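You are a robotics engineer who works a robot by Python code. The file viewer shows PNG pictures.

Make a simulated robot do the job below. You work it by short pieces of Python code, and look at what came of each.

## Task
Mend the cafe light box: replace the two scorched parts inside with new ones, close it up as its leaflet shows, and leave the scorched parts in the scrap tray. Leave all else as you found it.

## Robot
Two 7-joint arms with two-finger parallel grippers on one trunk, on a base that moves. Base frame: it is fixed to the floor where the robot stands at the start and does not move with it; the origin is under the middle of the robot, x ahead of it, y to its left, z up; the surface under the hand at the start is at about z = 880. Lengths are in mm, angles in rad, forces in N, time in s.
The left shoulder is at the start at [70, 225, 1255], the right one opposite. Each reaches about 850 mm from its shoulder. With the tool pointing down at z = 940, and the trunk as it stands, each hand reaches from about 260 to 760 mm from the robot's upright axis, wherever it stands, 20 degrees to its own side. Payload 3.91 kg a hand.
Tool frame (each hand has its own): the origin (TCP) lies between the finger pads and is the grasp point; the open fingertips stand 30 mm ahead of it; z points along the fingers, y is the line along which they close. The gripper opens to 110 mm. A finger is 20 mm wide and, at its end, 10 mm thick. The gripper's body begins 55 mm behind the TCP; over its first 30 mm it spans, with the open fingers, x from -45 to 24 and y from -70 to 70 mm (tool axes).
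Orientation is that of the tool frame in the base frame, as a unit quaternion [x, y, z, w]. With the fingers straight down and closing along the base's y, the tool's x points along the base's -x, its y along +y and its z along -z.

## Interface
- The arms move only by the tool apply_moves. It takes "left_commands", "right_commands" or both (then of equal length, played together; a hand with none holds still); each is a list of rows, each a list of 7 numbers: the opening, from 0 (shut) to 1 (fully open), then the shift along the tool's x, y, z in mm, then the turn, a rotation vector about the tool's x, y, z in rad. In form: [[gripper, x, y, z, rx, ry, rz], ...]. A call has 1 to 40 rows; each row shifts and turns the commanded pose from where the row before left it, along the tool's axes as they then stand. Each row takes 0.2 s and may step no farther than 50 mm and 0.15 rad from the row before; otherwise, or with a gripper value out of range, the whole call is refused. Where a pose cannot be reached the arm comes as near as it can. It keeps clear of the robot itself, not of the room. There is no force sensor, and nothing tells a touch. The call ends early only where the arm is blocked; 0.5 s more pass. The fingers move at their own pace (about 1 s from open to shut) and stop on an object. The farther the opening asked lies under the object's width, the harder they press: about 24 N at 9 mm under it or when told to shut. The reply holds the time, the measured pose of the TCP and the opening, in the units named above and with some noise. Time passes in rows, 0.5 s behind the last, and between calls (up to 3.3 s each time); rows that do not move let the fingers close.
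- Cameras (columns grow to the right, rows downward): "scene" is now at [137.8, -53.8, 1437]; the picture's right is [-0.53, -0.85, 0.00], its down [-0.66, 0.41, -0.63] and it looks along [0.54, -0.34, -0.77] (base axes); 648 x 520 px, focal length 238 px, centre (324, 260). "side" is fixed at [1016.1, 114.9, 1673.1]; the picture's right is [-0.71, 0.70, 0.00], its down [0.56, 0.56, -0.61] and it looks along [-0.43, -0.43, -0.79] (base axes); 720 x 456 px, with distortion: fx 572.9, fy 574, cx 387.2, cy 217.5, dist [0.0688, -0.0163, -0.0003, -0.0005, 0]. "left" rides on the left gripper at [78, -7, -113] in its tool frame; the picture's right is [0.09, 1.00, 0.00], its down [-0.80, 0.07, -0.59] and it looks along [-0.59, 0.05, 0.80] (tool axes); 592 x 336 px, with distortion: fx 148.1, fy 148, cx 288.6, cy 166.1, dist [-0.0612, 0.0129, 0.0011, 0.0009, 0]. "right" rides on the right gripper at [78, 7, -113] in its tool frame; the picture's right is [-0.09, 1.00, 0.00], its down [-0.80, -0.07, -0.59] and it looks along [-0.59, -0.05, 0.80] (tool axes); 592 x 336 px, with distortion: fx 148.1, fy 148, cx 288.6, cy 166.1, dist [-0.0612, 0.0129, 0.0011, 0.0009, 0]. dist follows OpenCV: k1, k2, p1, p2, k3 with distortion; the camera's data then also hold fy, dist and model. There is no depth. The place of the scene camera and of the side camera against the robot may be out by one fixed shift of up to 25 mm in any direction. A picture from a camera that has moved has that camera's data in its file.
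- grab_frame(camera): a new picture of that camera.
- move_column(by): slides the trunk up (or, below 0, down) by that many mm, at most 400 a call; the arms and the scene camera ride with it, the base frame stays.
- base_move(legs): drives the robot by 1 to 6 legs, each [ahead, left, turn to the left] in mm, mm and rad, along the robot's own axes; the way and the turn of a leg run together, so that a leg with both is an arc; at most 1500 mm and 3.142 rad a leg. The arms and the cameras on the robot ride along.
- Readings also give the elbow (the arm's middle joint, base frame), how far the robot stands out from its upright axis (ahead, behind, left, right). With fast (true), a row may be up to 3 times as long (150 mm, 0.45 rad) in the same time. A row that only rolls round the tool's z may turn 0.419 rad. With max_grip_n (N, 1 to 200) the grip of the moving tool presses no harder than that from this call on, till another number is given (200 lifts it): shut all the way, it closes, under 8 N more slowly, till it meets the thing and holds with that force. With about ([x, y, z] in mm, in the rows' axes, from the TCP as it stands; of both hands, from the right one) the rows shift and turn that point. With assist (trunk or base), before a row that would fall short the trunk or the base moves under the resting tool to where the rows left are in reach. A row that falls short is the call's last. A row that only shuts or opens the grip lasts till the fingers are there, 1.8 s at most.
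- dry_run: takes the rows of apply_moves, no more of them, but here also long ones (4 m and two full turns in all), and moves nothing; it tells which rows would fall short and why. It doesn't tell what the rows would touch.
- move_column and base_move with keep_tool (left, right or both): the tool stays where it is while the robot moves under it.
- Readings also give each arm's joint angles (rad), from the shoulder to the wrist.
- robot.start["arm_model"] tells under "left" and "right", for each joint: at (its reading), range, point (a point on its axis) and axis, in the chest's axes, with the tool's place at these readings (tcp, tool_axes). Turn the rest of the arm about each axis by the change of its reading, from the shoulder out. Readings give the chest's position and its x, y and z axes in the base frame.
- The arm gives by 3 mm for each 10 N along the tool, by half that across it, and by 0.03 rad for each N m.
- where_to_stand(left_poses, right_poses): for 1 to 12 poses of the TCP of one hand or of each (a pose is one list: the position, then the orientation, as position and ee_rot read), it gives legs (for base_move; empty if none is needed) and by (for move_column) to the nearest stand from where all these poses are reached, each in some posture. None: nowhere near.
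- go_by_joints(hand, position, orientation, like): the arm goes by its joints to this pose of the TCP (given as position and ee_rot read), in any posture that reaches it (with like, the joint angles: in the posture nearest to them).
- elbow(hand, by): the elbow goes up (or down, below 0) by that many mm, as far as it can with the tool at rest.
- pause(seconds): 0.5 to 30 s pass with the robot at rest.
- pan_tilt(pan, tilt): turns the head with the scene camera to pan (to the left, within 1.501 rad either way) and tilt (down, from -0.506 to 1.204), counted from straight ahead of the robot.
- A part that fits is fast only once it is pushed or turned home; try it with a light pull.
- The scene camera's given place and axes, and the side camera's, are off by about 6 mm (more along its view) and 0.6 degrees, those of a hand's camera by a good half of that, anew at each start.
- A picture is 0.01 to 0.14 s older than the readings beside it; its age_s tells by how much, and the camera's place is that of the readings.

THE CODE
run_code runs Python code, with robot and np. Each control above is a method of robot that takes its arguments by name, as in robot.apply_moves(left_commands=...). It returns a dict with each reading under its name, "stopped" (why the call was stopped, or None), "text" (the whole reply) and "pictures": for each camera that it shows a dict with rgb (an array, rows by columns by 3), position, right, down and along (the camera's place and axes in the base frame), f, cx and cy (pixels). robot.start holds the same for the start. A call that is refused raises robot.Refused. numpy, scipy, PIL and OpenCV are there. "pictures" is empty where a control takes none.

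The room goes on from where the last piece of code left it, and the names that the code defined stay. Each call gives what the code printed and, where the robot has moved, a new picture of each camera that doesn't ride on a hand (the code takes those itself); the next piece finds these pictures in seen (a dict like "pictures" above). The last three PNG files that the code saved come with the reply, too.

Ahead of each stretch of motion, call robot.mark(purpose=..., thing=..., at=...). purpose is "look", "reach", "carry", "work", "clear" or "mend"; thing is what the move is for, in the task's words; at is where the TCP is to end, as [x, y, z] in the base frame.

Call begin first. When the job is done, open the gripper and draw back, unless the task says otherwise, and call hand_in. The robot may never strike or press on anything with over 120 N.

Request:
begin()

```text
The code runs in /workdir/runs/start0.
clock: 0.0
left_position: [512.0, -8.6, 1075.9]
left_ee_rot: [0.0, 1.0, 0.001, -0.001]
left_finger_gap: 109.9
left_joint angles: [1.936, 0.108, -1.81, 1.346, -1.461, 0.394, 2.786]
left_elbow: [351.5, 239.0, 1357.2]
right_position: [452.1, -435.9, 1044.7]
right_ee_rot: [0.0, 1.0, 0.001, 0.001]
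right_finger_gap: 110.0
right_joint angles: [-0.483, 2.189, 0.225, 1.751, -1.129, 0.468, 2.082]
right_elbow: [169.2, -464.6, 1403.4]
trunk travel left (down, up): [-750.0, 190.0]
robot x, y, heading: [-2.1, 0.5, 0.0]
stands out: [560.0, 265.0, 306.0, 546.0]
chest position: [5.6, -1.9, 1256.0]
chest axes: [[1.0, 0.0, -0.0042], [0.0, 1.0, 0.0019], [0.0042, -0.0019, 1.0]]
head pan, tilt: [-0.557, 0.88]
at 0 s; pictures: scene, side
```

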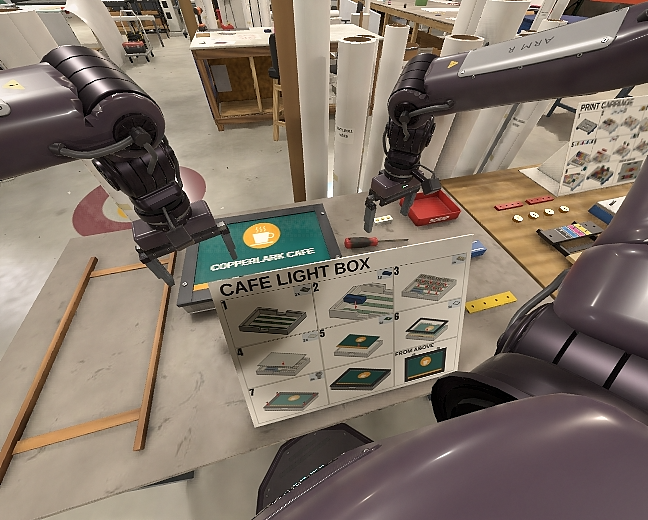

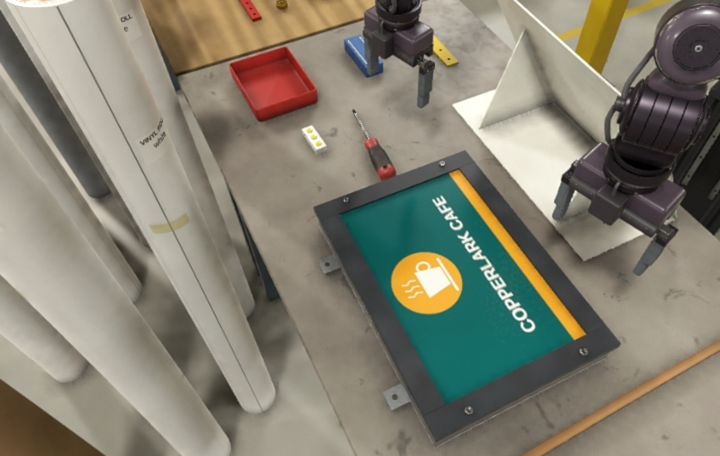

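```python
import numpy as np, cv2
from PIL import Image
print(robot.start.keys())
for k,v in robot.start.items():
    if k!='pictures': print(k, v)
P=robot.start['pictures']
for c in P:
    print(c,{k:v for k,v in P[c].items() if k!='rgb'})
r=robot.grab_frame(camera='scene'); sc=r['pictures']['scene']
def up(img,box,s,name):
    x0,y0,x1,y1=box
    im=cv2.resize(img[y0:y1,x0:x1],None,fx=s,fy=s,interpolation=cv2.INTER_CUBIC)
    Image.fromarray(im).save(name)
up(sc['rgb'],(200,225,485,435),5,'leaf.png')
l=robot.grab_frame(camera='left')['pictures']['left']; rr=robot.grab_frame(camera='right')['pictures']['right']
up(l['rgb'],(0,0,592,336),2,'l.png'); up(rr['rgb'],(0,0,592,336),2,'r.png')
print({k:v for k,v in l.items() if k!='rgb'})
print({k:v for k,v in rr.items() if k!='rgb'})
```

```text
dict_keys(['stopped', 'text', 'clock', 'left_position', 'left_ee_rot', 'left_finger_gap', 'left_joint angles', 'left_elbow', 'right_position', 'right_ee_rot', 'right_finger_gap', 'right_joint angles', 'right_elbow', 'trunk travel left (down, up)', 'robot x, y, heading', 'stands out', 'chest position', 'chest axes', 'head pan, tilt', 'pictures', 'arm_model'])
stopped None
text clock: 0.0
left_position: [512.0, -8.6, 1075.9]
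left_ee_rot: [0.0, 1.0, 0.001, -0.001]
left_finger_gap: 109.9
left_joint angles: [1.936, 0.108, -1.81, 1.346, -1.461, 0.394, 2.786]
left_elbow: [351.5, 239.0, 1357.2]
right_position: [452.1, -435.9, 1044.7]
right_ee_rot: [0.0, 1.0, 0.001, 0.001]
right_finger_gap: 110.0
right_joint angles: [-0.483, 2.189, 0.225, 1.751, -1.129, 0.468, 2.082]
right_elbow: [169.2, -464.6, 1403.4]
trunk travel left (down, up): [-750.0, 190.0]
robot x, y, heading: [-2.1, 0.5, 0.0]
stands out: [560.0, 265.0, 306.0, 546.0]
chest position: [5.6, -1.9, 1256.0]
chest axes: [[1.0, 0.0, -0.0042], [0.0, 1.0, 0.0019], [0.0042, -0.0019, 1.0]]
head pan, tilt: [-0.557, 0.88]
clock 0.0
left_position [512.0, -8.6, 1075.9]
left_ee_rot [0.0, 1.0, 0.001, -0.001]
left_finger_gap 109.9
left_joint angles [1.936, 0.108, -1.81, 1.346, -1.461, 0.394, 2.786]
left_elbow [351.5, 239.0, 1357.2]
right_position [452.1, -435.9, 1044.7]
right_ee_rot [0.0, 1.0, 0.001, 0.001]
right_finger_gap 110.0
right_joint angles [-0.483, 2.189, 0.225, 1.751, -1.129, 0.468, 2.082]
right_elbow [169.2, -464.6, 1403.4]
trunk travel left (down, up) [-750.0, 190.0]
robot x, y, heading [-2.1, 0.5, 0.0]
stands out [560.0, 265.0, 306.0, 546.0]
chest position [5.6, -1.9, 1256.0]
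chest axes [[1.0, 0.0, -0.0042], [0.0, 1.0, 0.0019], [0.0042, -0.0019, 1.0]]
head pan, tilt [-0.557, 0.88]
arm_model {'left': {'at': [1.93627, 0.10873, -1.80956, 1.34513, -1.46084, 0.39479, 2.78572], 'range': [[-1.15192, 2.96706], [-0.40143, 2.56563], [-2.56563, 2.56563], [0.03491, 2.51327], [-1.46608, 1.46608], [-2.00713, 2.00713], [-3.00197, 3.00197]], 'point': [[64.7, 157.4, 0.2], [64.7, 227.4, 0.0], [148.1, 237.3, 32.3], [346.5, 240.8, 104.1], [473.9, -14.1, 84.6], [501.4, -4.3, 15.6], [501.8, -4.4, -39.4]], 'axis': [[0.0, -1.0, 0.0019], [-0.3613, 0.0018, 0.9325], [-0.927, -0.1091, -0.3589], [0.3271, 0.2334, -0.9157], [-0.8623, -0.3226, -0.3903], [-0.3483, 0.9374, -0.0054], [-0.0077, 0.0029, 1.0]], 'slides': [False, False, False, False, False, False, False], 'tcp': [502.9, -4.8, -174.4], 'tool_axes': [[-1.0, 0.0002, -0.0077], [0.0002, 1.0, -0.0029], [0.0077, -0.0029, -1.0]]}, 'right': {'at': [-0.48293, 2.18864, 0.22585, 1.75126, -1.1294, 0.46757, 2.08165], 'range': [[-1.15192, 2.96706], [-0.40143, 2.56563], [-2.56563, 2.56563], [0.03491, 2.51327], [-1.46608, 1.46608], [-2.00713, 2.00713], [-3.00197, 3.00197]], 'point': [[64.7, -152.6, 0.8], [64.7, -222.6, 0.9], [88.7, -295.8, 47.3], [163.7, -464.2, 149.9], [424.8, -401.9, 52.1], [441.9, -431.6, -14.6], [442.3, -431.7, -69.6]], 'axis': [[0.0, -1.0, 0.0019], [-0.8876, 0.0009, 0.4606], [0.2668, -0.8142, 0.5157], [0.1671, 0.5661, 0.8072], [0.4328, -0.7778, 0.4558], [0.8724, 0.4888, 0.0058], [0.0079, -0.0022, -1.0]], 'slides': [False, False, False, False, False, False, False], 'tcp': [443.4, -432.0, -204.6], 'tool_axes': [[-1.0, 0.0001, -0.0079], [0.0001, 1.0, -0.0022], [0.0079, -0.0022, -1.0]]}}
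scene {'position': array([ 137.8,  -53.8, 1437. ]), 'right': array([-5.289e-01, -8.487e-01,  6.000e-04]), 'down': array([-0.6563,  0.4086, -0.6343]), 'along': array([ 0.5381, -0.3359, -0.7731]), 'f': 238.2, 'cx': 324.0, 'cy': 260.0, 'age_s': 0.019}
right {'position': array([ 373.8, -431. , 1159.2]), 'right': array([0.0892, 0.996 , 0.0019]), 'down': array([ 0.8016, -0.0729,  0.5933]), 'along': array([ 0.5911, -0.0515, -0.8049]), 'f': 148.1, 'cx': 288.6, 'cy': 166.1, 'fy': 148.0, 'dist': array([-0.0612,  0.0129,  0.0011,  0.0009,  0.    ]), 'model': 'radial', 'age_s': 0.042}
left {'position': array([ 433.7,  -16.9, 1187.4]), 'right': array([-0.0874,  0.9961,  0.0014]), 'down': array([0.8022, 0.0695, 0.5931]), 'along': array([ 0.5908,  0.053 , -0.8051]), 'f': 148.1, 'cx': 288.6, 'cy': 166.1, 'fy': 148.0, 'dist': array([-0.0612,  0.0129,  0.0011,  0.0009,  0.    ]), 'model': 'radial', 'age_s': 0.026}
side {'position': array([1016.1,  114.9, 1673.1]), 'right': array([-0.711 ,  0.7032,  0.    ]), 'down': array([ 0.5581,  0.5643, -0.6083]), 'along': array([-0.4278, -0.4325, -0.7937]), 'f': 572.9, 'cx': 387.2, 'cy': 217.5, 'fy': 574.0, 'dist': array([ 0.0688, -0.0163, -0.0003, -0.0005,  0.    ]), 'model': 'radial', 'age_s': 0.075}
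{'position': array([ 433.7,  -16.9, 1187.4]), 'right': array([-0.0874,  0.9961,  0.0014]), 'down': array([0.8022, 0.0695, 0.5931]), 'along': array([ 0.5908,  0.053 , -0.8051]), 'f': 148.1, 'cx': 288.6, 'cy': 166.1, 'fy': 148.0, 'dist': array([-0.0612,  0.0129,  0.0011,  0.0009,  0.    ]), 'model': 'radial', 'age_s': 0.026}
{'position': array([ 373.8, -431. , 1159.2]), 'right': array([0.0892, 0.996 , 0.0019]), 'down': array([ 0.8016, -0.0729,  0.5933]), 'along': array([ 0.5911, -0.0515, -0.8049]), 'f': 148.1, 'cx': 288.6, 'cy': 166.1, 'fy': 148.0, 'dist': array([-0.0612,  0.0129,  0.0011,  0.0009,  0.    ]), 'model': 'radial', 'age_s': 0.042}
at 0 s; pictures: leaf.png, l.png, r.png
```

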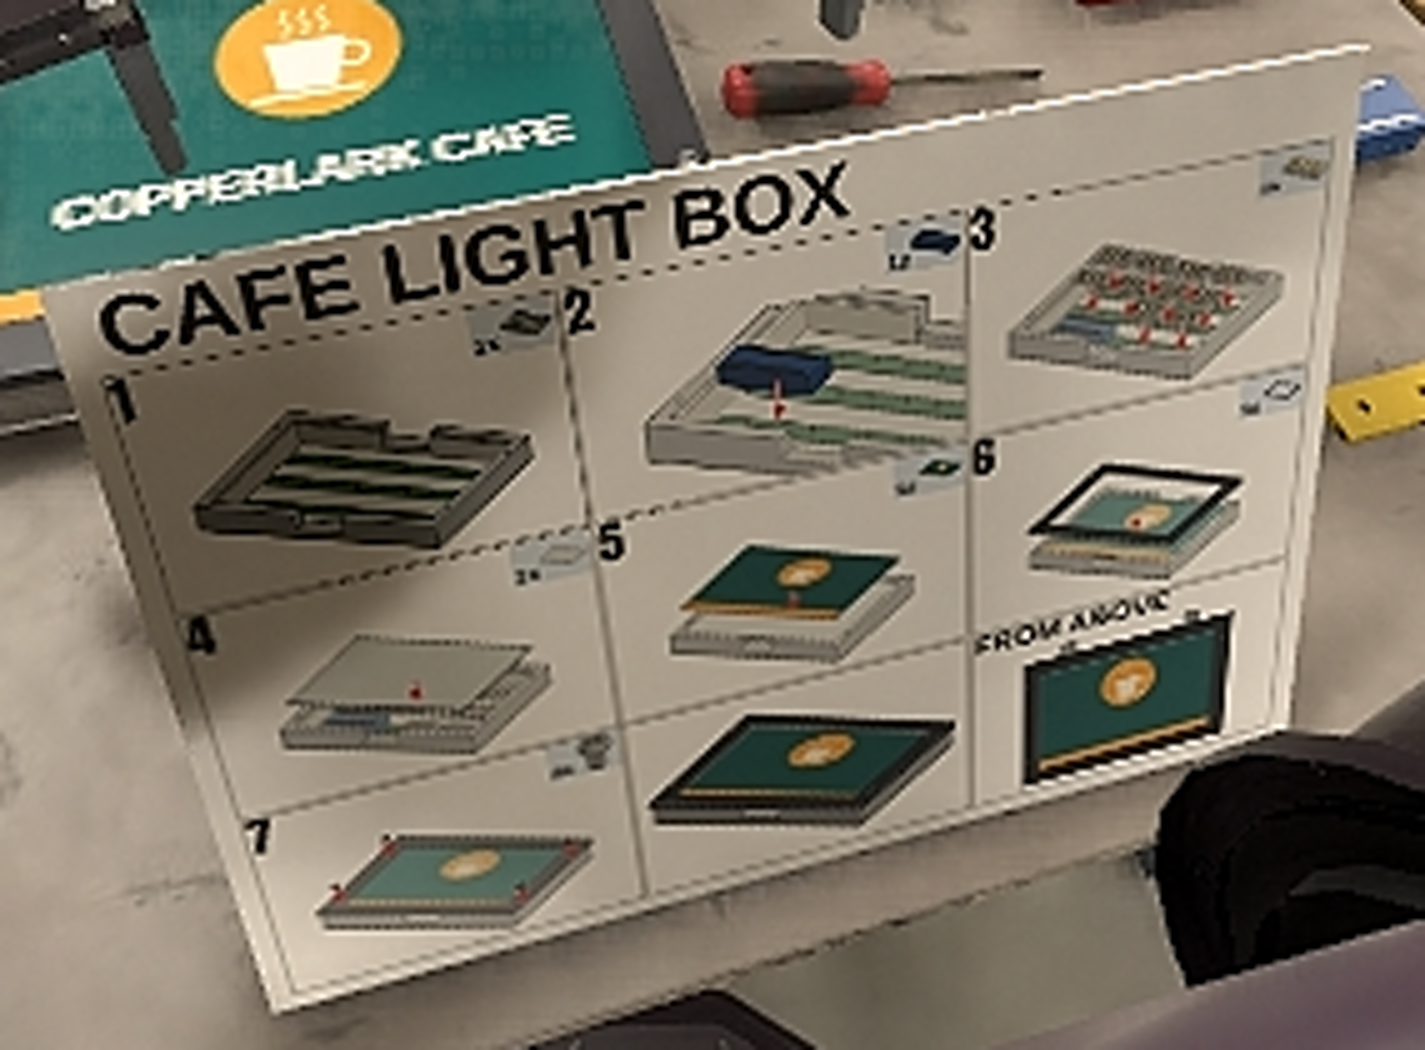

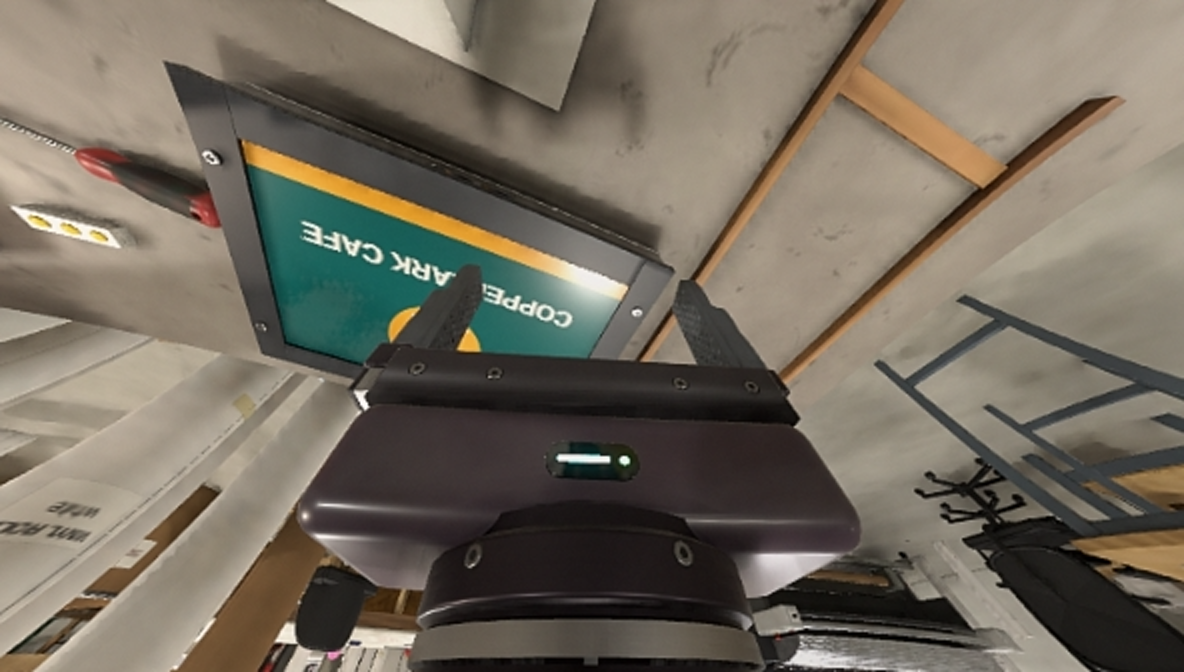

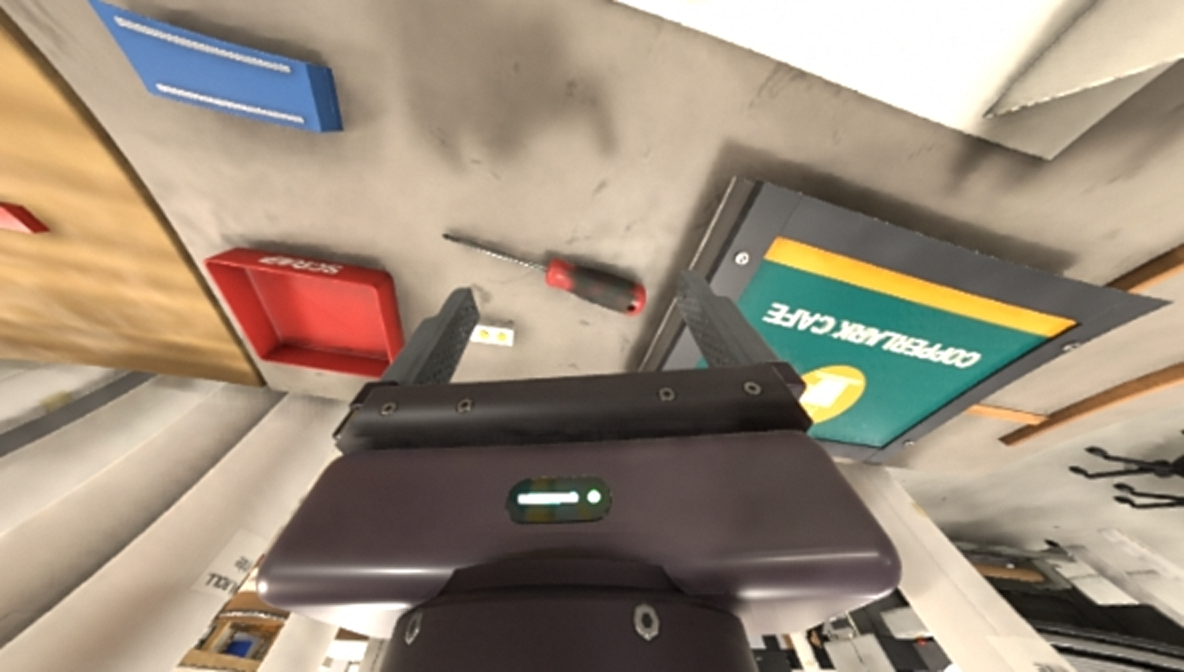

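```python
def avg(cam,n=8):
    fs=[robot.grab_frame(camera=cam)['pictures'][cam] for i in range(n)]
    d=dict(fs[-1]); d['rgb']=np.clip(np.mean([f['rgb'].astype(float) for f in fs],0),0,255).astype(np.uint8)
    for k in ['position','right','down','along']:
        d[k]=np.mean([f[k] for f in fs],0)
    return d
S0=avg('scene',12); D0=avg('side',8); L0=avg('left',6); R0=avg('right',6)
def up(img,box,s,name):
    x0,y0,x1,y1=box
    im=cv2.resize(img[y0:y1,x0:x1],None,fx=s,fy=s,interpolation=cv2.INTER_LANCZOS4)
    Image.fromarray(im).save(name)
up(D0['rgb'],(290,130,640,456),4,'a.png')
up(D0['rgb'],(200,0,500,220),4,'b.png')
# rectify leaflet
src=np.float32([[208.5,282.5],[473,234],[458,371],[255.5,427.5]])
dst=np.float32([[0,0],[1500,0],[1500,1060],[0,1060]])
H=cv2.getPerspectiveTransform(src,dst)
Image.fromarray(cv2.warpPerspective(S0['rgb'],H,(1500,1060),flags=cv2.INTER_LANCZOS4)).save('c.png')
```

```text
at 0 s; pictures: a.png, b.png, c.png
```

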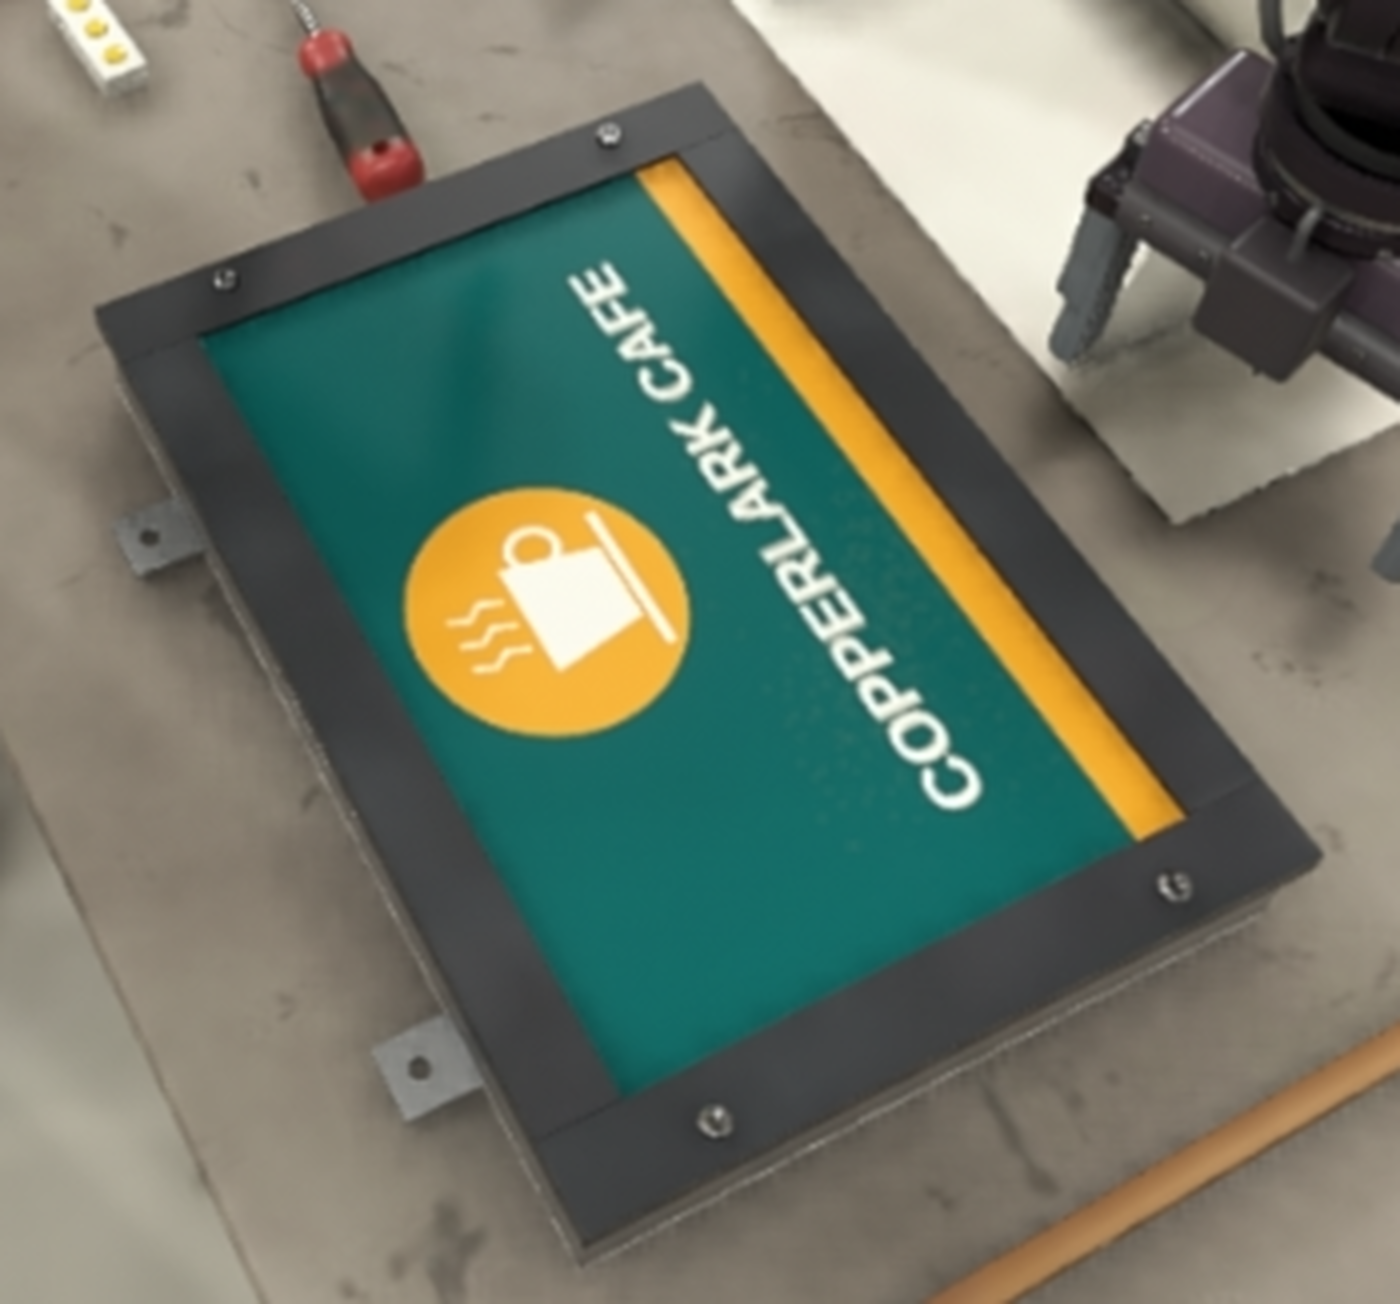

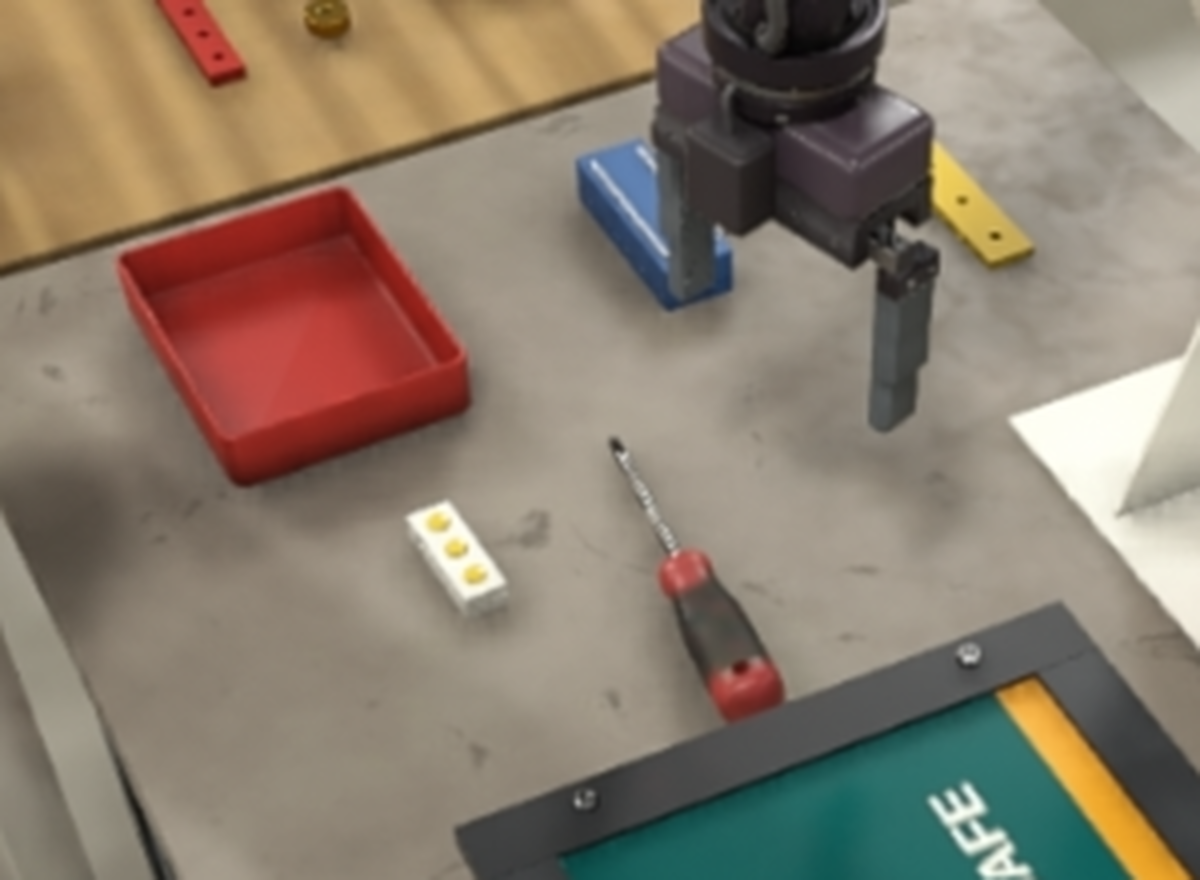

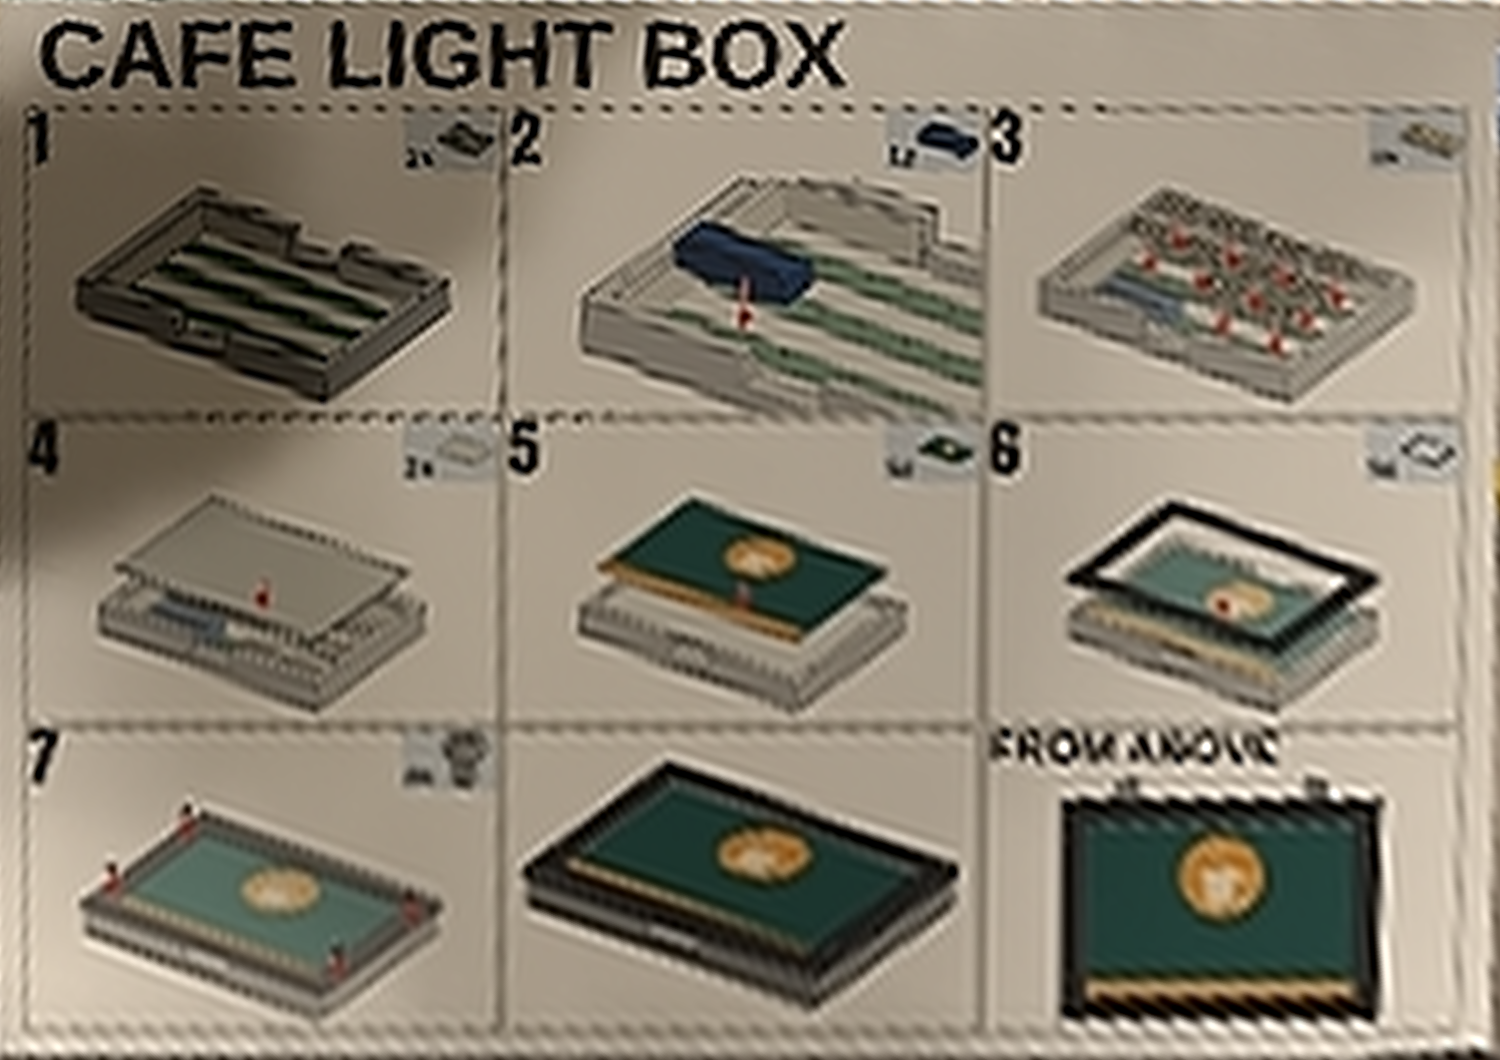

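```python
from scipy.spatial.transform import Rotation as Rot
from scipy.optimize import least_squares
def KD(c):
    K=np.array([[c['f'],0,c['cx']],[0,c.get('fy',c['f']),c['cy']],[0,0,1.]])
    return K,np.array(c.get('dist',np.zeros(5)),float)
def CR(c):
    M=np.array([c['right'],c['down'],c['along']],float)
    U,s,Vt=np.linalg.svd(M); return U@Vt
def ray(c,uv):
    K,d=KD(c)
    p=cv2.undistortPointsIter(np.array([[uv]],float),K,d,None,None,(3,100,1e-9))[0,0]
    v=CR(c).T@np.array([p[0],p[1],1.]); return np.array(c['position'],float),v/np.linalg.norm(v)
def proj(c,X):
    K,d=KD(c); X=np.atleast_2d(np.array(X,float))
    Y=(X-np.array(c['position']))@CR(c).T
    return cv2.projectPoints(Y,np.zeros(3),np.zeros(3),K,d)[0][:,0].squeeze()
def onz(c,uv,z):
    o,v=ray(c,uv); return o+v*(z-o[2])/v[2]
def tri(obs):
    A=np.zeros((3,3));b=np.zeros(3)
    for c,uv in obs:
        o,v=ray(c,uv); M=np.eye(3)-np.outer(v,v); A+=M; b+=M@o
    X=np.linalg.solve(A,b)
    return X,[np.round(proj(c,X)-uv,1) for c,uv in obs]
def zoom(c,box,s,name,step=10,marks=None,gain=1.0):
    x0,y0,x1,y1=box
    img=c['rgb'] if isinstance(c,dict) else c
    im=cv2.resize(np.ascontiguousarray(img[y0:y1,x0:x1]),None,fx=s,fy=s,interpolation=cv2.INTER_CUBIC)
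    if gain!=1: im=(255*(im/255.)**(1/gain)).astype(np.uint8)
    im=np.ascontiguousarray(im)
    for x in range((x0//step+1)*step,x1,step):
        X=int((x-x0+.5)*s); cv2.line(im,(X,0),(X,8),(0,255,255),1); cv2.putText(im,str(x),(X-12,20),0,0.38,(0,255,255),1)
    for y in range((y0//step+1)*step,y1,step):
        Y=int((y-y0+.5)*s); cv2.line(im,(0,Y),(8,Y),(0,255,255),1); cv2.putText(im,str(y),(10,Y+4),0,0.38,(0,255,255),1)
    if marks is not None:
        for u,v in np.atleast_2d(marks):
            cv2.drawMarker(im,(int(round((u-x0+.5)*s-.5)),int(round((v-y0+.5)*s-.5))),(255,0,255),cv2.MARKER_CROSS,9,1)
    if name: Image.fromarray(im).save(name)
    return im
zoom(L0,(0,10,350,200),4,'a.png',20)
zoom(R0,(290,70,592,250),5,'b.png',20)
zoom(S0,(160,180,520,330),4,'c.png',20)
```

```text
at 0 s; pictures: a.png, b.png, c.png
```

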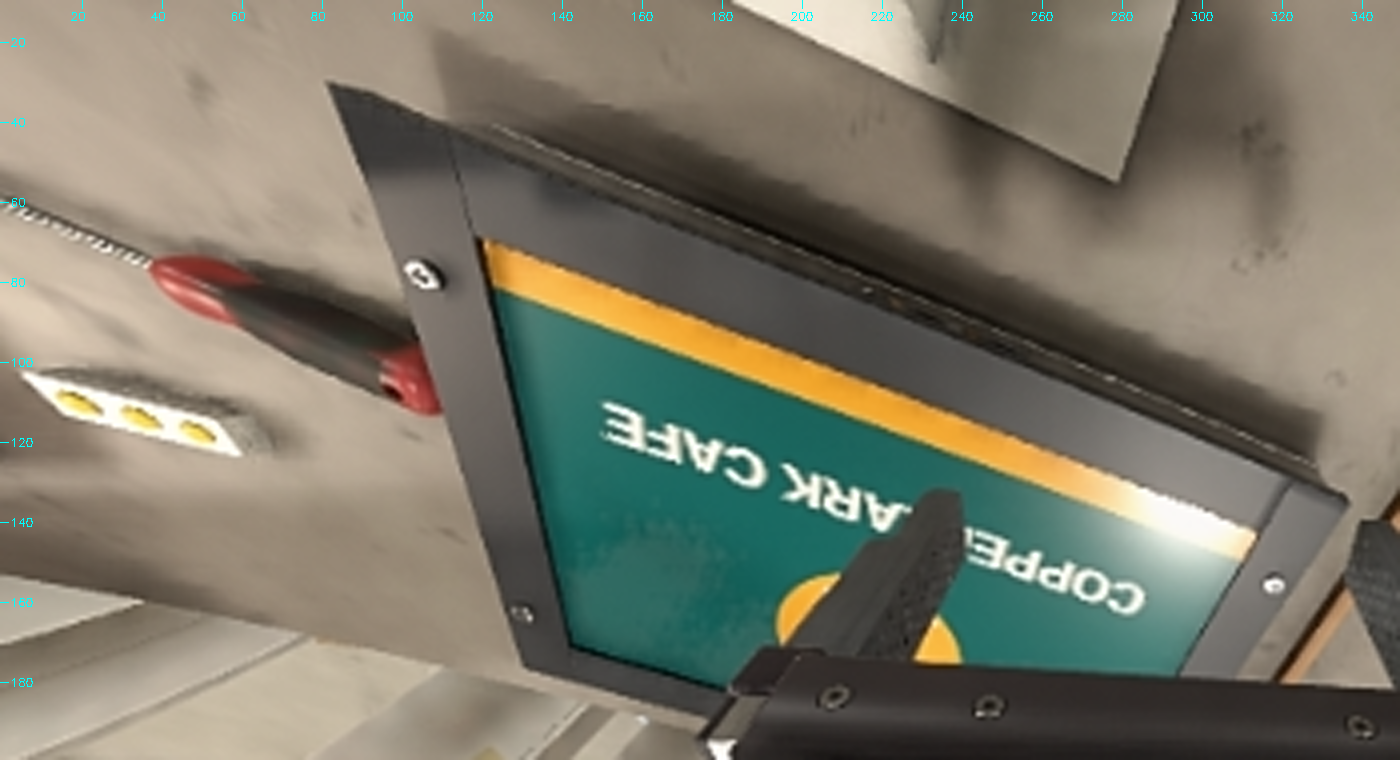

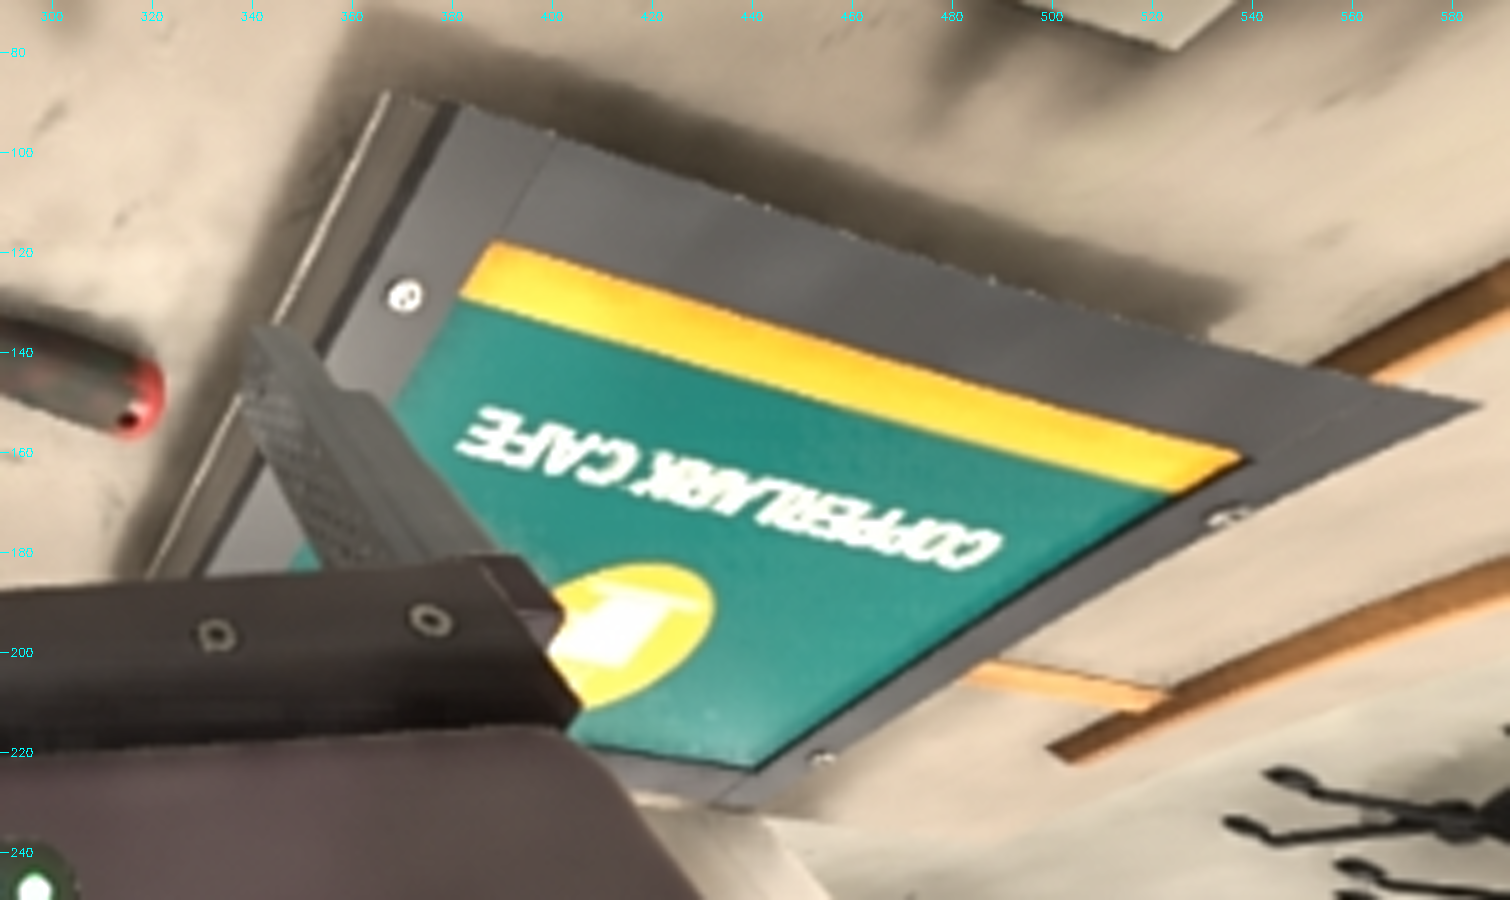

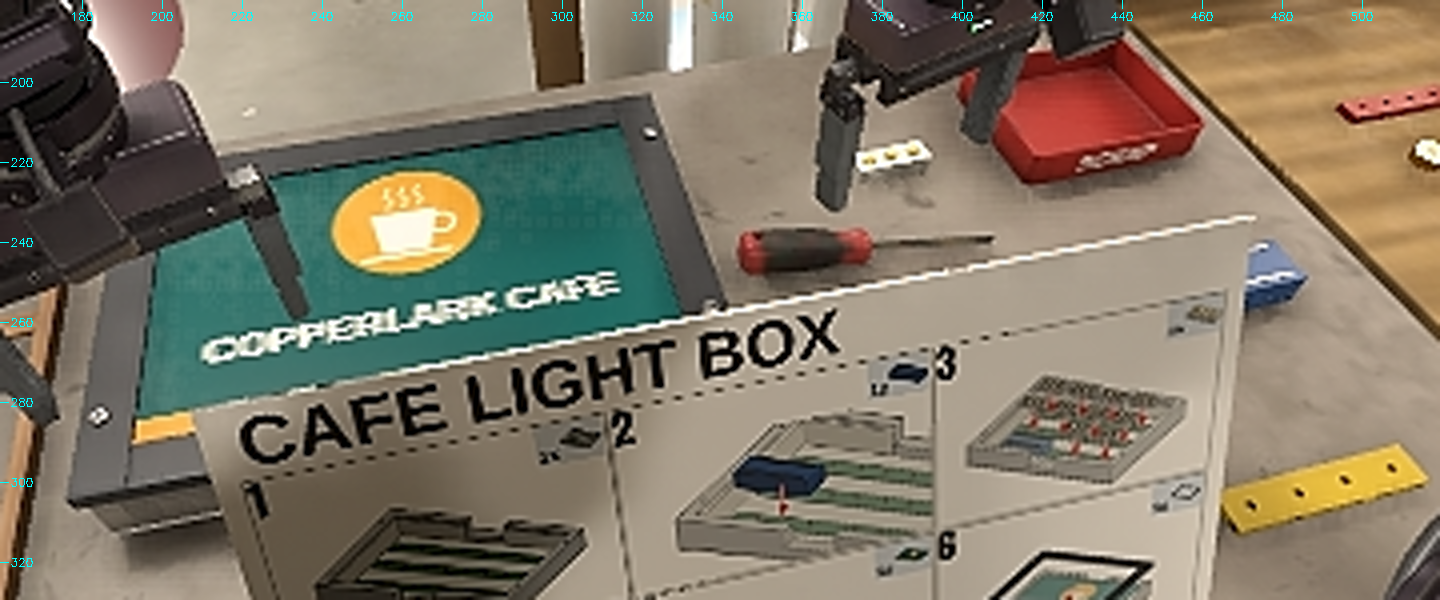

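```python
cams={'L':L0,'R':R0,'S':S0,'D':D0}
def zp(X,Y,o,s): return ((X+.5)/s-.5+o[0],(Y+.5)/s-.5+o[1])
Lz=lambda X,Y:zp(X,Y,(0,10),4); Rz=lambda X,Y:zp(X,Y,(290,70),5); Sz=lambda X,Y:zp(X,Y,(160,180),4); Dz=lambda X,Y:zp(X,Y,(290,130),4); Dz2=lambda X,Y:zp(X,Y,(200,0),4)
R2=lambda X,Y:zp(X,Y,(0,0),2)
obs={
'sNR':{'L':Lz(421,274),'R':Rz(405,295),'S':Sz(712,305),'D':Dz(609,133)},
'sNL':{'L':Lz(1274,583),'R':Rz(1230,517),'S':Sz(98,414),'D':Dz(1175,885)},
'sFR':{'L':Lz(521,613),'S':Sz(650,132),'D':Dz(225,278)},
'sFL':{'R':Rz(822,760),'D':Dz(715,1120)},
'cNR':{'L':Lz(329,83),'R':Rz(462,105),'D':Dz(700,82)},
'cNL':{'L':Lz(1351,503),'R':Rz(1484,405),'S':Sz(69,501),'D':Dz(1323,853)},
'cFR':{'L':Lz(524,665),'S':Sz(650,94),'D':Dz(96,311)},
'cFL':{'R':Rz(750,808),'D':Dz(583,1243)},
'bandR':{'L':Lz(497,289),'R':Rz(459,294),'D':Dz(636,173)},
'bandL':{'L':Lz(1238,561),'R':Rz(1178,493),'D':Dz(1141,841),'S':Sz(135,419)},
'tip':{'R':R2(443,236),'S':Sz(994,238),'D':Dz2(614,438)},
'neck':{'R':R2(548,269),'S':Sz(871,243),'D':Dz2(675,556),'L':Lz(152,266)},
'led1':{'L':Lz(79,404),'S':Sz(912,150),'D':Dz2(438,522)},
'led2':{'L':Lz(141,418),'S':Sz(891,154),'D':Dz2(456,548),'R':R2(484,335)},
'led3':{'L':Lz(197,432),'S':Sz(870,157),'D':Dz2(476,574),'R':R2(502,336)},
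'standL':{'L':Lz(1118,183),'R':Rz(1178,50),'D':Dz(1178,524)},
}
def adj(c,p):
    d=dict(c); Rm=Rot.from_rotvec(p[3:6]).as_matrix()
    d['position']=np.array(c['position'])+p[:3]
    for k in ['right','down','along']: d[k]=Rm@np.array(c[k])
    return d
names=list(obs); cn=list(cams)
X0=np.array([tri([(cams[k],uv) for k,uv in obs[n].items()])[0] for n in names])
sig={'L':(3,.006),'R':(3,.006),'S':(14,.01),'D':(14,.01)}
def res(x):
    cp=x[:24].reshape(4,6); X=x[24:].reshape(-1,3); r=[]
    cc={k:adj(cams[k],cp[i]) for i,k in enumerate(cn)}
    for j,n in enumerate(names):
        for k,uv in obs[n].items(): r+=list((proj(cc[k],X[j])-uv)/0.4)
    for i,k in enumerate(cn): r+=list(cp[i,:3]/sig[k][0])+list(cp[i,3:]/sig[k][1])
    return np.array(r)
s=least_squares(res,np.r_[np.zeros(24),X0.ravel()],loss='soft_l1',x_scale='jac')
cp=s.x[:24].reshape(4,6); X=s.x[24:].reshape(-1,3)
np.set_printoptions(suppress=True,precision=3,linewidth=150)
print(cp, s.cost)
CC={k:adj(cams[k],cp[i]) for i,k in enumerate(cn)}
PT=dict(zip(names,X))
for n in names: print(n,PT[n].round(1),[ (k,np.round(proj(CC[k],PT[n])-uv,1).tolist()) for k,uv in obs[n].items()])
for a,b in [('cNR','cNL'),('cFR','cFL'),('cNR','cFR'),('cNL','cFL'),('sNR','sNL'),('sFR','sFL'),('sNR','sFR'),('sNL','sFL'),('tip','neck')]:
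    d=PT[b]-PT[a]; print(a,b,np.linalg.norm(d).round(1),np.degrees(np.arctan2(d[1],d[0])).round(2))
```

```text
[[ -0.95    1.04    7.867  -0.003  -0.006  -0.011]
 [  0.437  -0.431  -3.06   -0.001   0.002   0.006]
 [  8.429  -6.724 -13.752  -0.001   0.01    0.004]
 [  3.178  -6.697  -4.851  -0.001  -0.001  -0.002]] 26.321109403685917
sNR [ 472.8 -308.9  935.5] [('L', [-0.0, -0.1]), ('R', [0.1, 0.0]), ('S', [-0.1, 0.0]), ('D', [-0.1, 0.0])]
sNL [595.   57.8 934.5] [('L', [-0.1, 0.4]), ('R', [0.0, -0.0]), ('S', [0.1, 0.4]), ('D', [0.0, 0.0])]
sFR [ 645.4 -366.3  935.1] [('L', [-0.1, 0.1]), ('S', [0.1, 0.1]), ('D', [0.0, 0.1])]
sFL [767.    0.2 934.2] [('R', [-0.0, 0.0]), ('D', [0.0, -0.0])]
cNR [ 418.  -303.2  931.5] [('L', [0.0, -0.0]), ('R', [-0.0, 0.0]), ('D', [0.0, -0.1])]
cNL [547.1  86.1 931.6] [('L', [-0.5, -0.2]), ('R', [-0.1, -0.1]), ('S', [-0.6, -0.3]), ('D', [0.2, -0.0])]
cFR [ 691.7 -394.7  929.8] [('L', [0.3, 0.1]), ('S', [0.1, 0.1]), ('D', [-0.0, -0.2])]
cFL [823.7  -5.1 929.3] [('R', [0.3, -0.2]), ('D', [-0.1, 0.0])]
bandR [ 477.3 -287.5  929.2] [('L', [-0.2, -0.2]), ('R', [-0.2, 0.5]), ('D', [0.4, 0.4])]
bandL [585.9  40.  928.4] [('L', [0.8, 0.1]), ('R', [-0.0, 0.0]), ('D', [-0.1, -0.0]), ('S', [0.3, -0.0])]
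tip [ 450.6 -564.1  882.4] [('R', [0.2, -0.4]), ('S', [-0.2, -0.1]), ('D', [-0.3, -0.2])]
neck [ 488.1 -469.6  894.8] [('R', [-0.3, -0.0]), ('S', [0.3, -0.2]), ('D', [3.4, -1.0]), ('L', [0.2, 0.3])]
led1 [ 557.6 -571.7  890.6] [('L', [-0.0, -0.1]), ('S', [0.0, -0.2]), ('D', [0.0, 0.2])]
led2 [ 562.5 -552.8  890.3] [('L', [-0.1, 0.1]), ('S', [-0.0, -0.0]), ('D', [-0.0, 0.1]), ('R', [0.0, -0.2])]
led3 [ 567.1 -533.2  890.1] [('L', [-0.1, -0.2]), ('S', [-0.2, 0.5]), ('D', [-0.1, 0.1]), ('R', [0.0, 0.3])]
standL [428.2 -33.3 878.5] [('L', [0.2, -0.0]), ('R', [0.0, -0.0]), ('D', [-0.3, -0.0])]
cNR cNL 410.2 71.65
cFR cFL 411.4 71.28
cNR cFR 288.6 -18.49
cNL cFL 291.2 -18.25
sNR sNL 386.5 71.58
sFR sFL 386.1 71.64
sNR sFR 181.8 -18.41
sNL sFL 181.4 -18.51
tip neck 102.5 68.35
at 0 s; pictures: none, as the robot has not moved
```

```python
def ortho(c,z,xr,yr,s,name=None,grid=100):
    # image up = +x, image left = +y
    xs=np.arange(xr[1],xr[0],-1/s); ys=np.arange(yr[1],yr[0],-1/s)
    Xg,Yg=np.meshgrid(xs,ys,indexing='ij')
    Pw=np.stack([Xg,Yg,np.full_like(Xg,z)],-1).reshape(-1,3)
    im=samp(c,Pw).reshape(len(xs),len(ys),3).copy()
    if grid:
        for x in range(int(np.ceil(xr[0]/grid))*grid,int(xr[1]),grid):
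            Y=int((xr[1]-x)*s); cv2.line(im,(0,Y),(im.shape[1],Y),(0,255,255),1); cv2.putText(im,str(x),(2,Y-2),0,.45,(0,255,255),1)
        for y in range(int(np.ceil(yr[0]/grid))*grid,int(yr[1]),grid):
            Xp=int((yr[1]-y)*s); cv2.line(im,(Xp,0),(Xp,im.shape[0]),(0,255,255),1); cv2.putText(im,str(y),(Xp+2,12),0,.45,(0,255,255),1)
    if name: Image.fromarray(im).save(name)
    return im
def fproj(c,Pw):
    K,d=KD(c); Y=(Pw-np.array(c['position']))@CR(c).T
    ok=Y[:,2]>1; zz=np.where(ok,Y[:,2],1); x=Y[:,0]/zz; y=Y[:,1]/zz; r2=x*x+y*y
    f=1+d[0]*r2+d[1]*r2**2
    u=K[0,0]*(x*f+2*d[2]*x*y+d[3]*(r2+2*x*x))+K[0,2]; v=K[1,1]*(y*f+d[2]*(r2+2*y*y)+2*d[3]*x*y)+K[1,2]
    if d[0]>0: ok&=r2<1.5
    return np.where(ok,u,-99),np.where(ok,v,-99)
def samp(c,Pw):
    u,v=fproj(c,Pw); n=len(u); w=1000; m=-n%w
    u=np.r_[u,np.zeros(m)].reshape(-1,w).astype(np.float32); v=np.r_[v,np.zeros(m)].reshape(-1,w).astype(np.float32)
    return cv2.remap(np.ascontiguousarray(c['rgb']),u,v,cv2.INTER_CUBIC).reshape(-1,3)[:n]
ortho(CC['S'],879,(0,1100),(-1000,800),0.85,'a.png');ortho(CC['D'],879,(0,1100),(-1000,800),0.85,'b.png');ortho(CC['L'],879,(0,1100),(-1000,800),0.85,'c.png')
```

```text
at 0 s; pictures: a.png, b.png, c.png
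```

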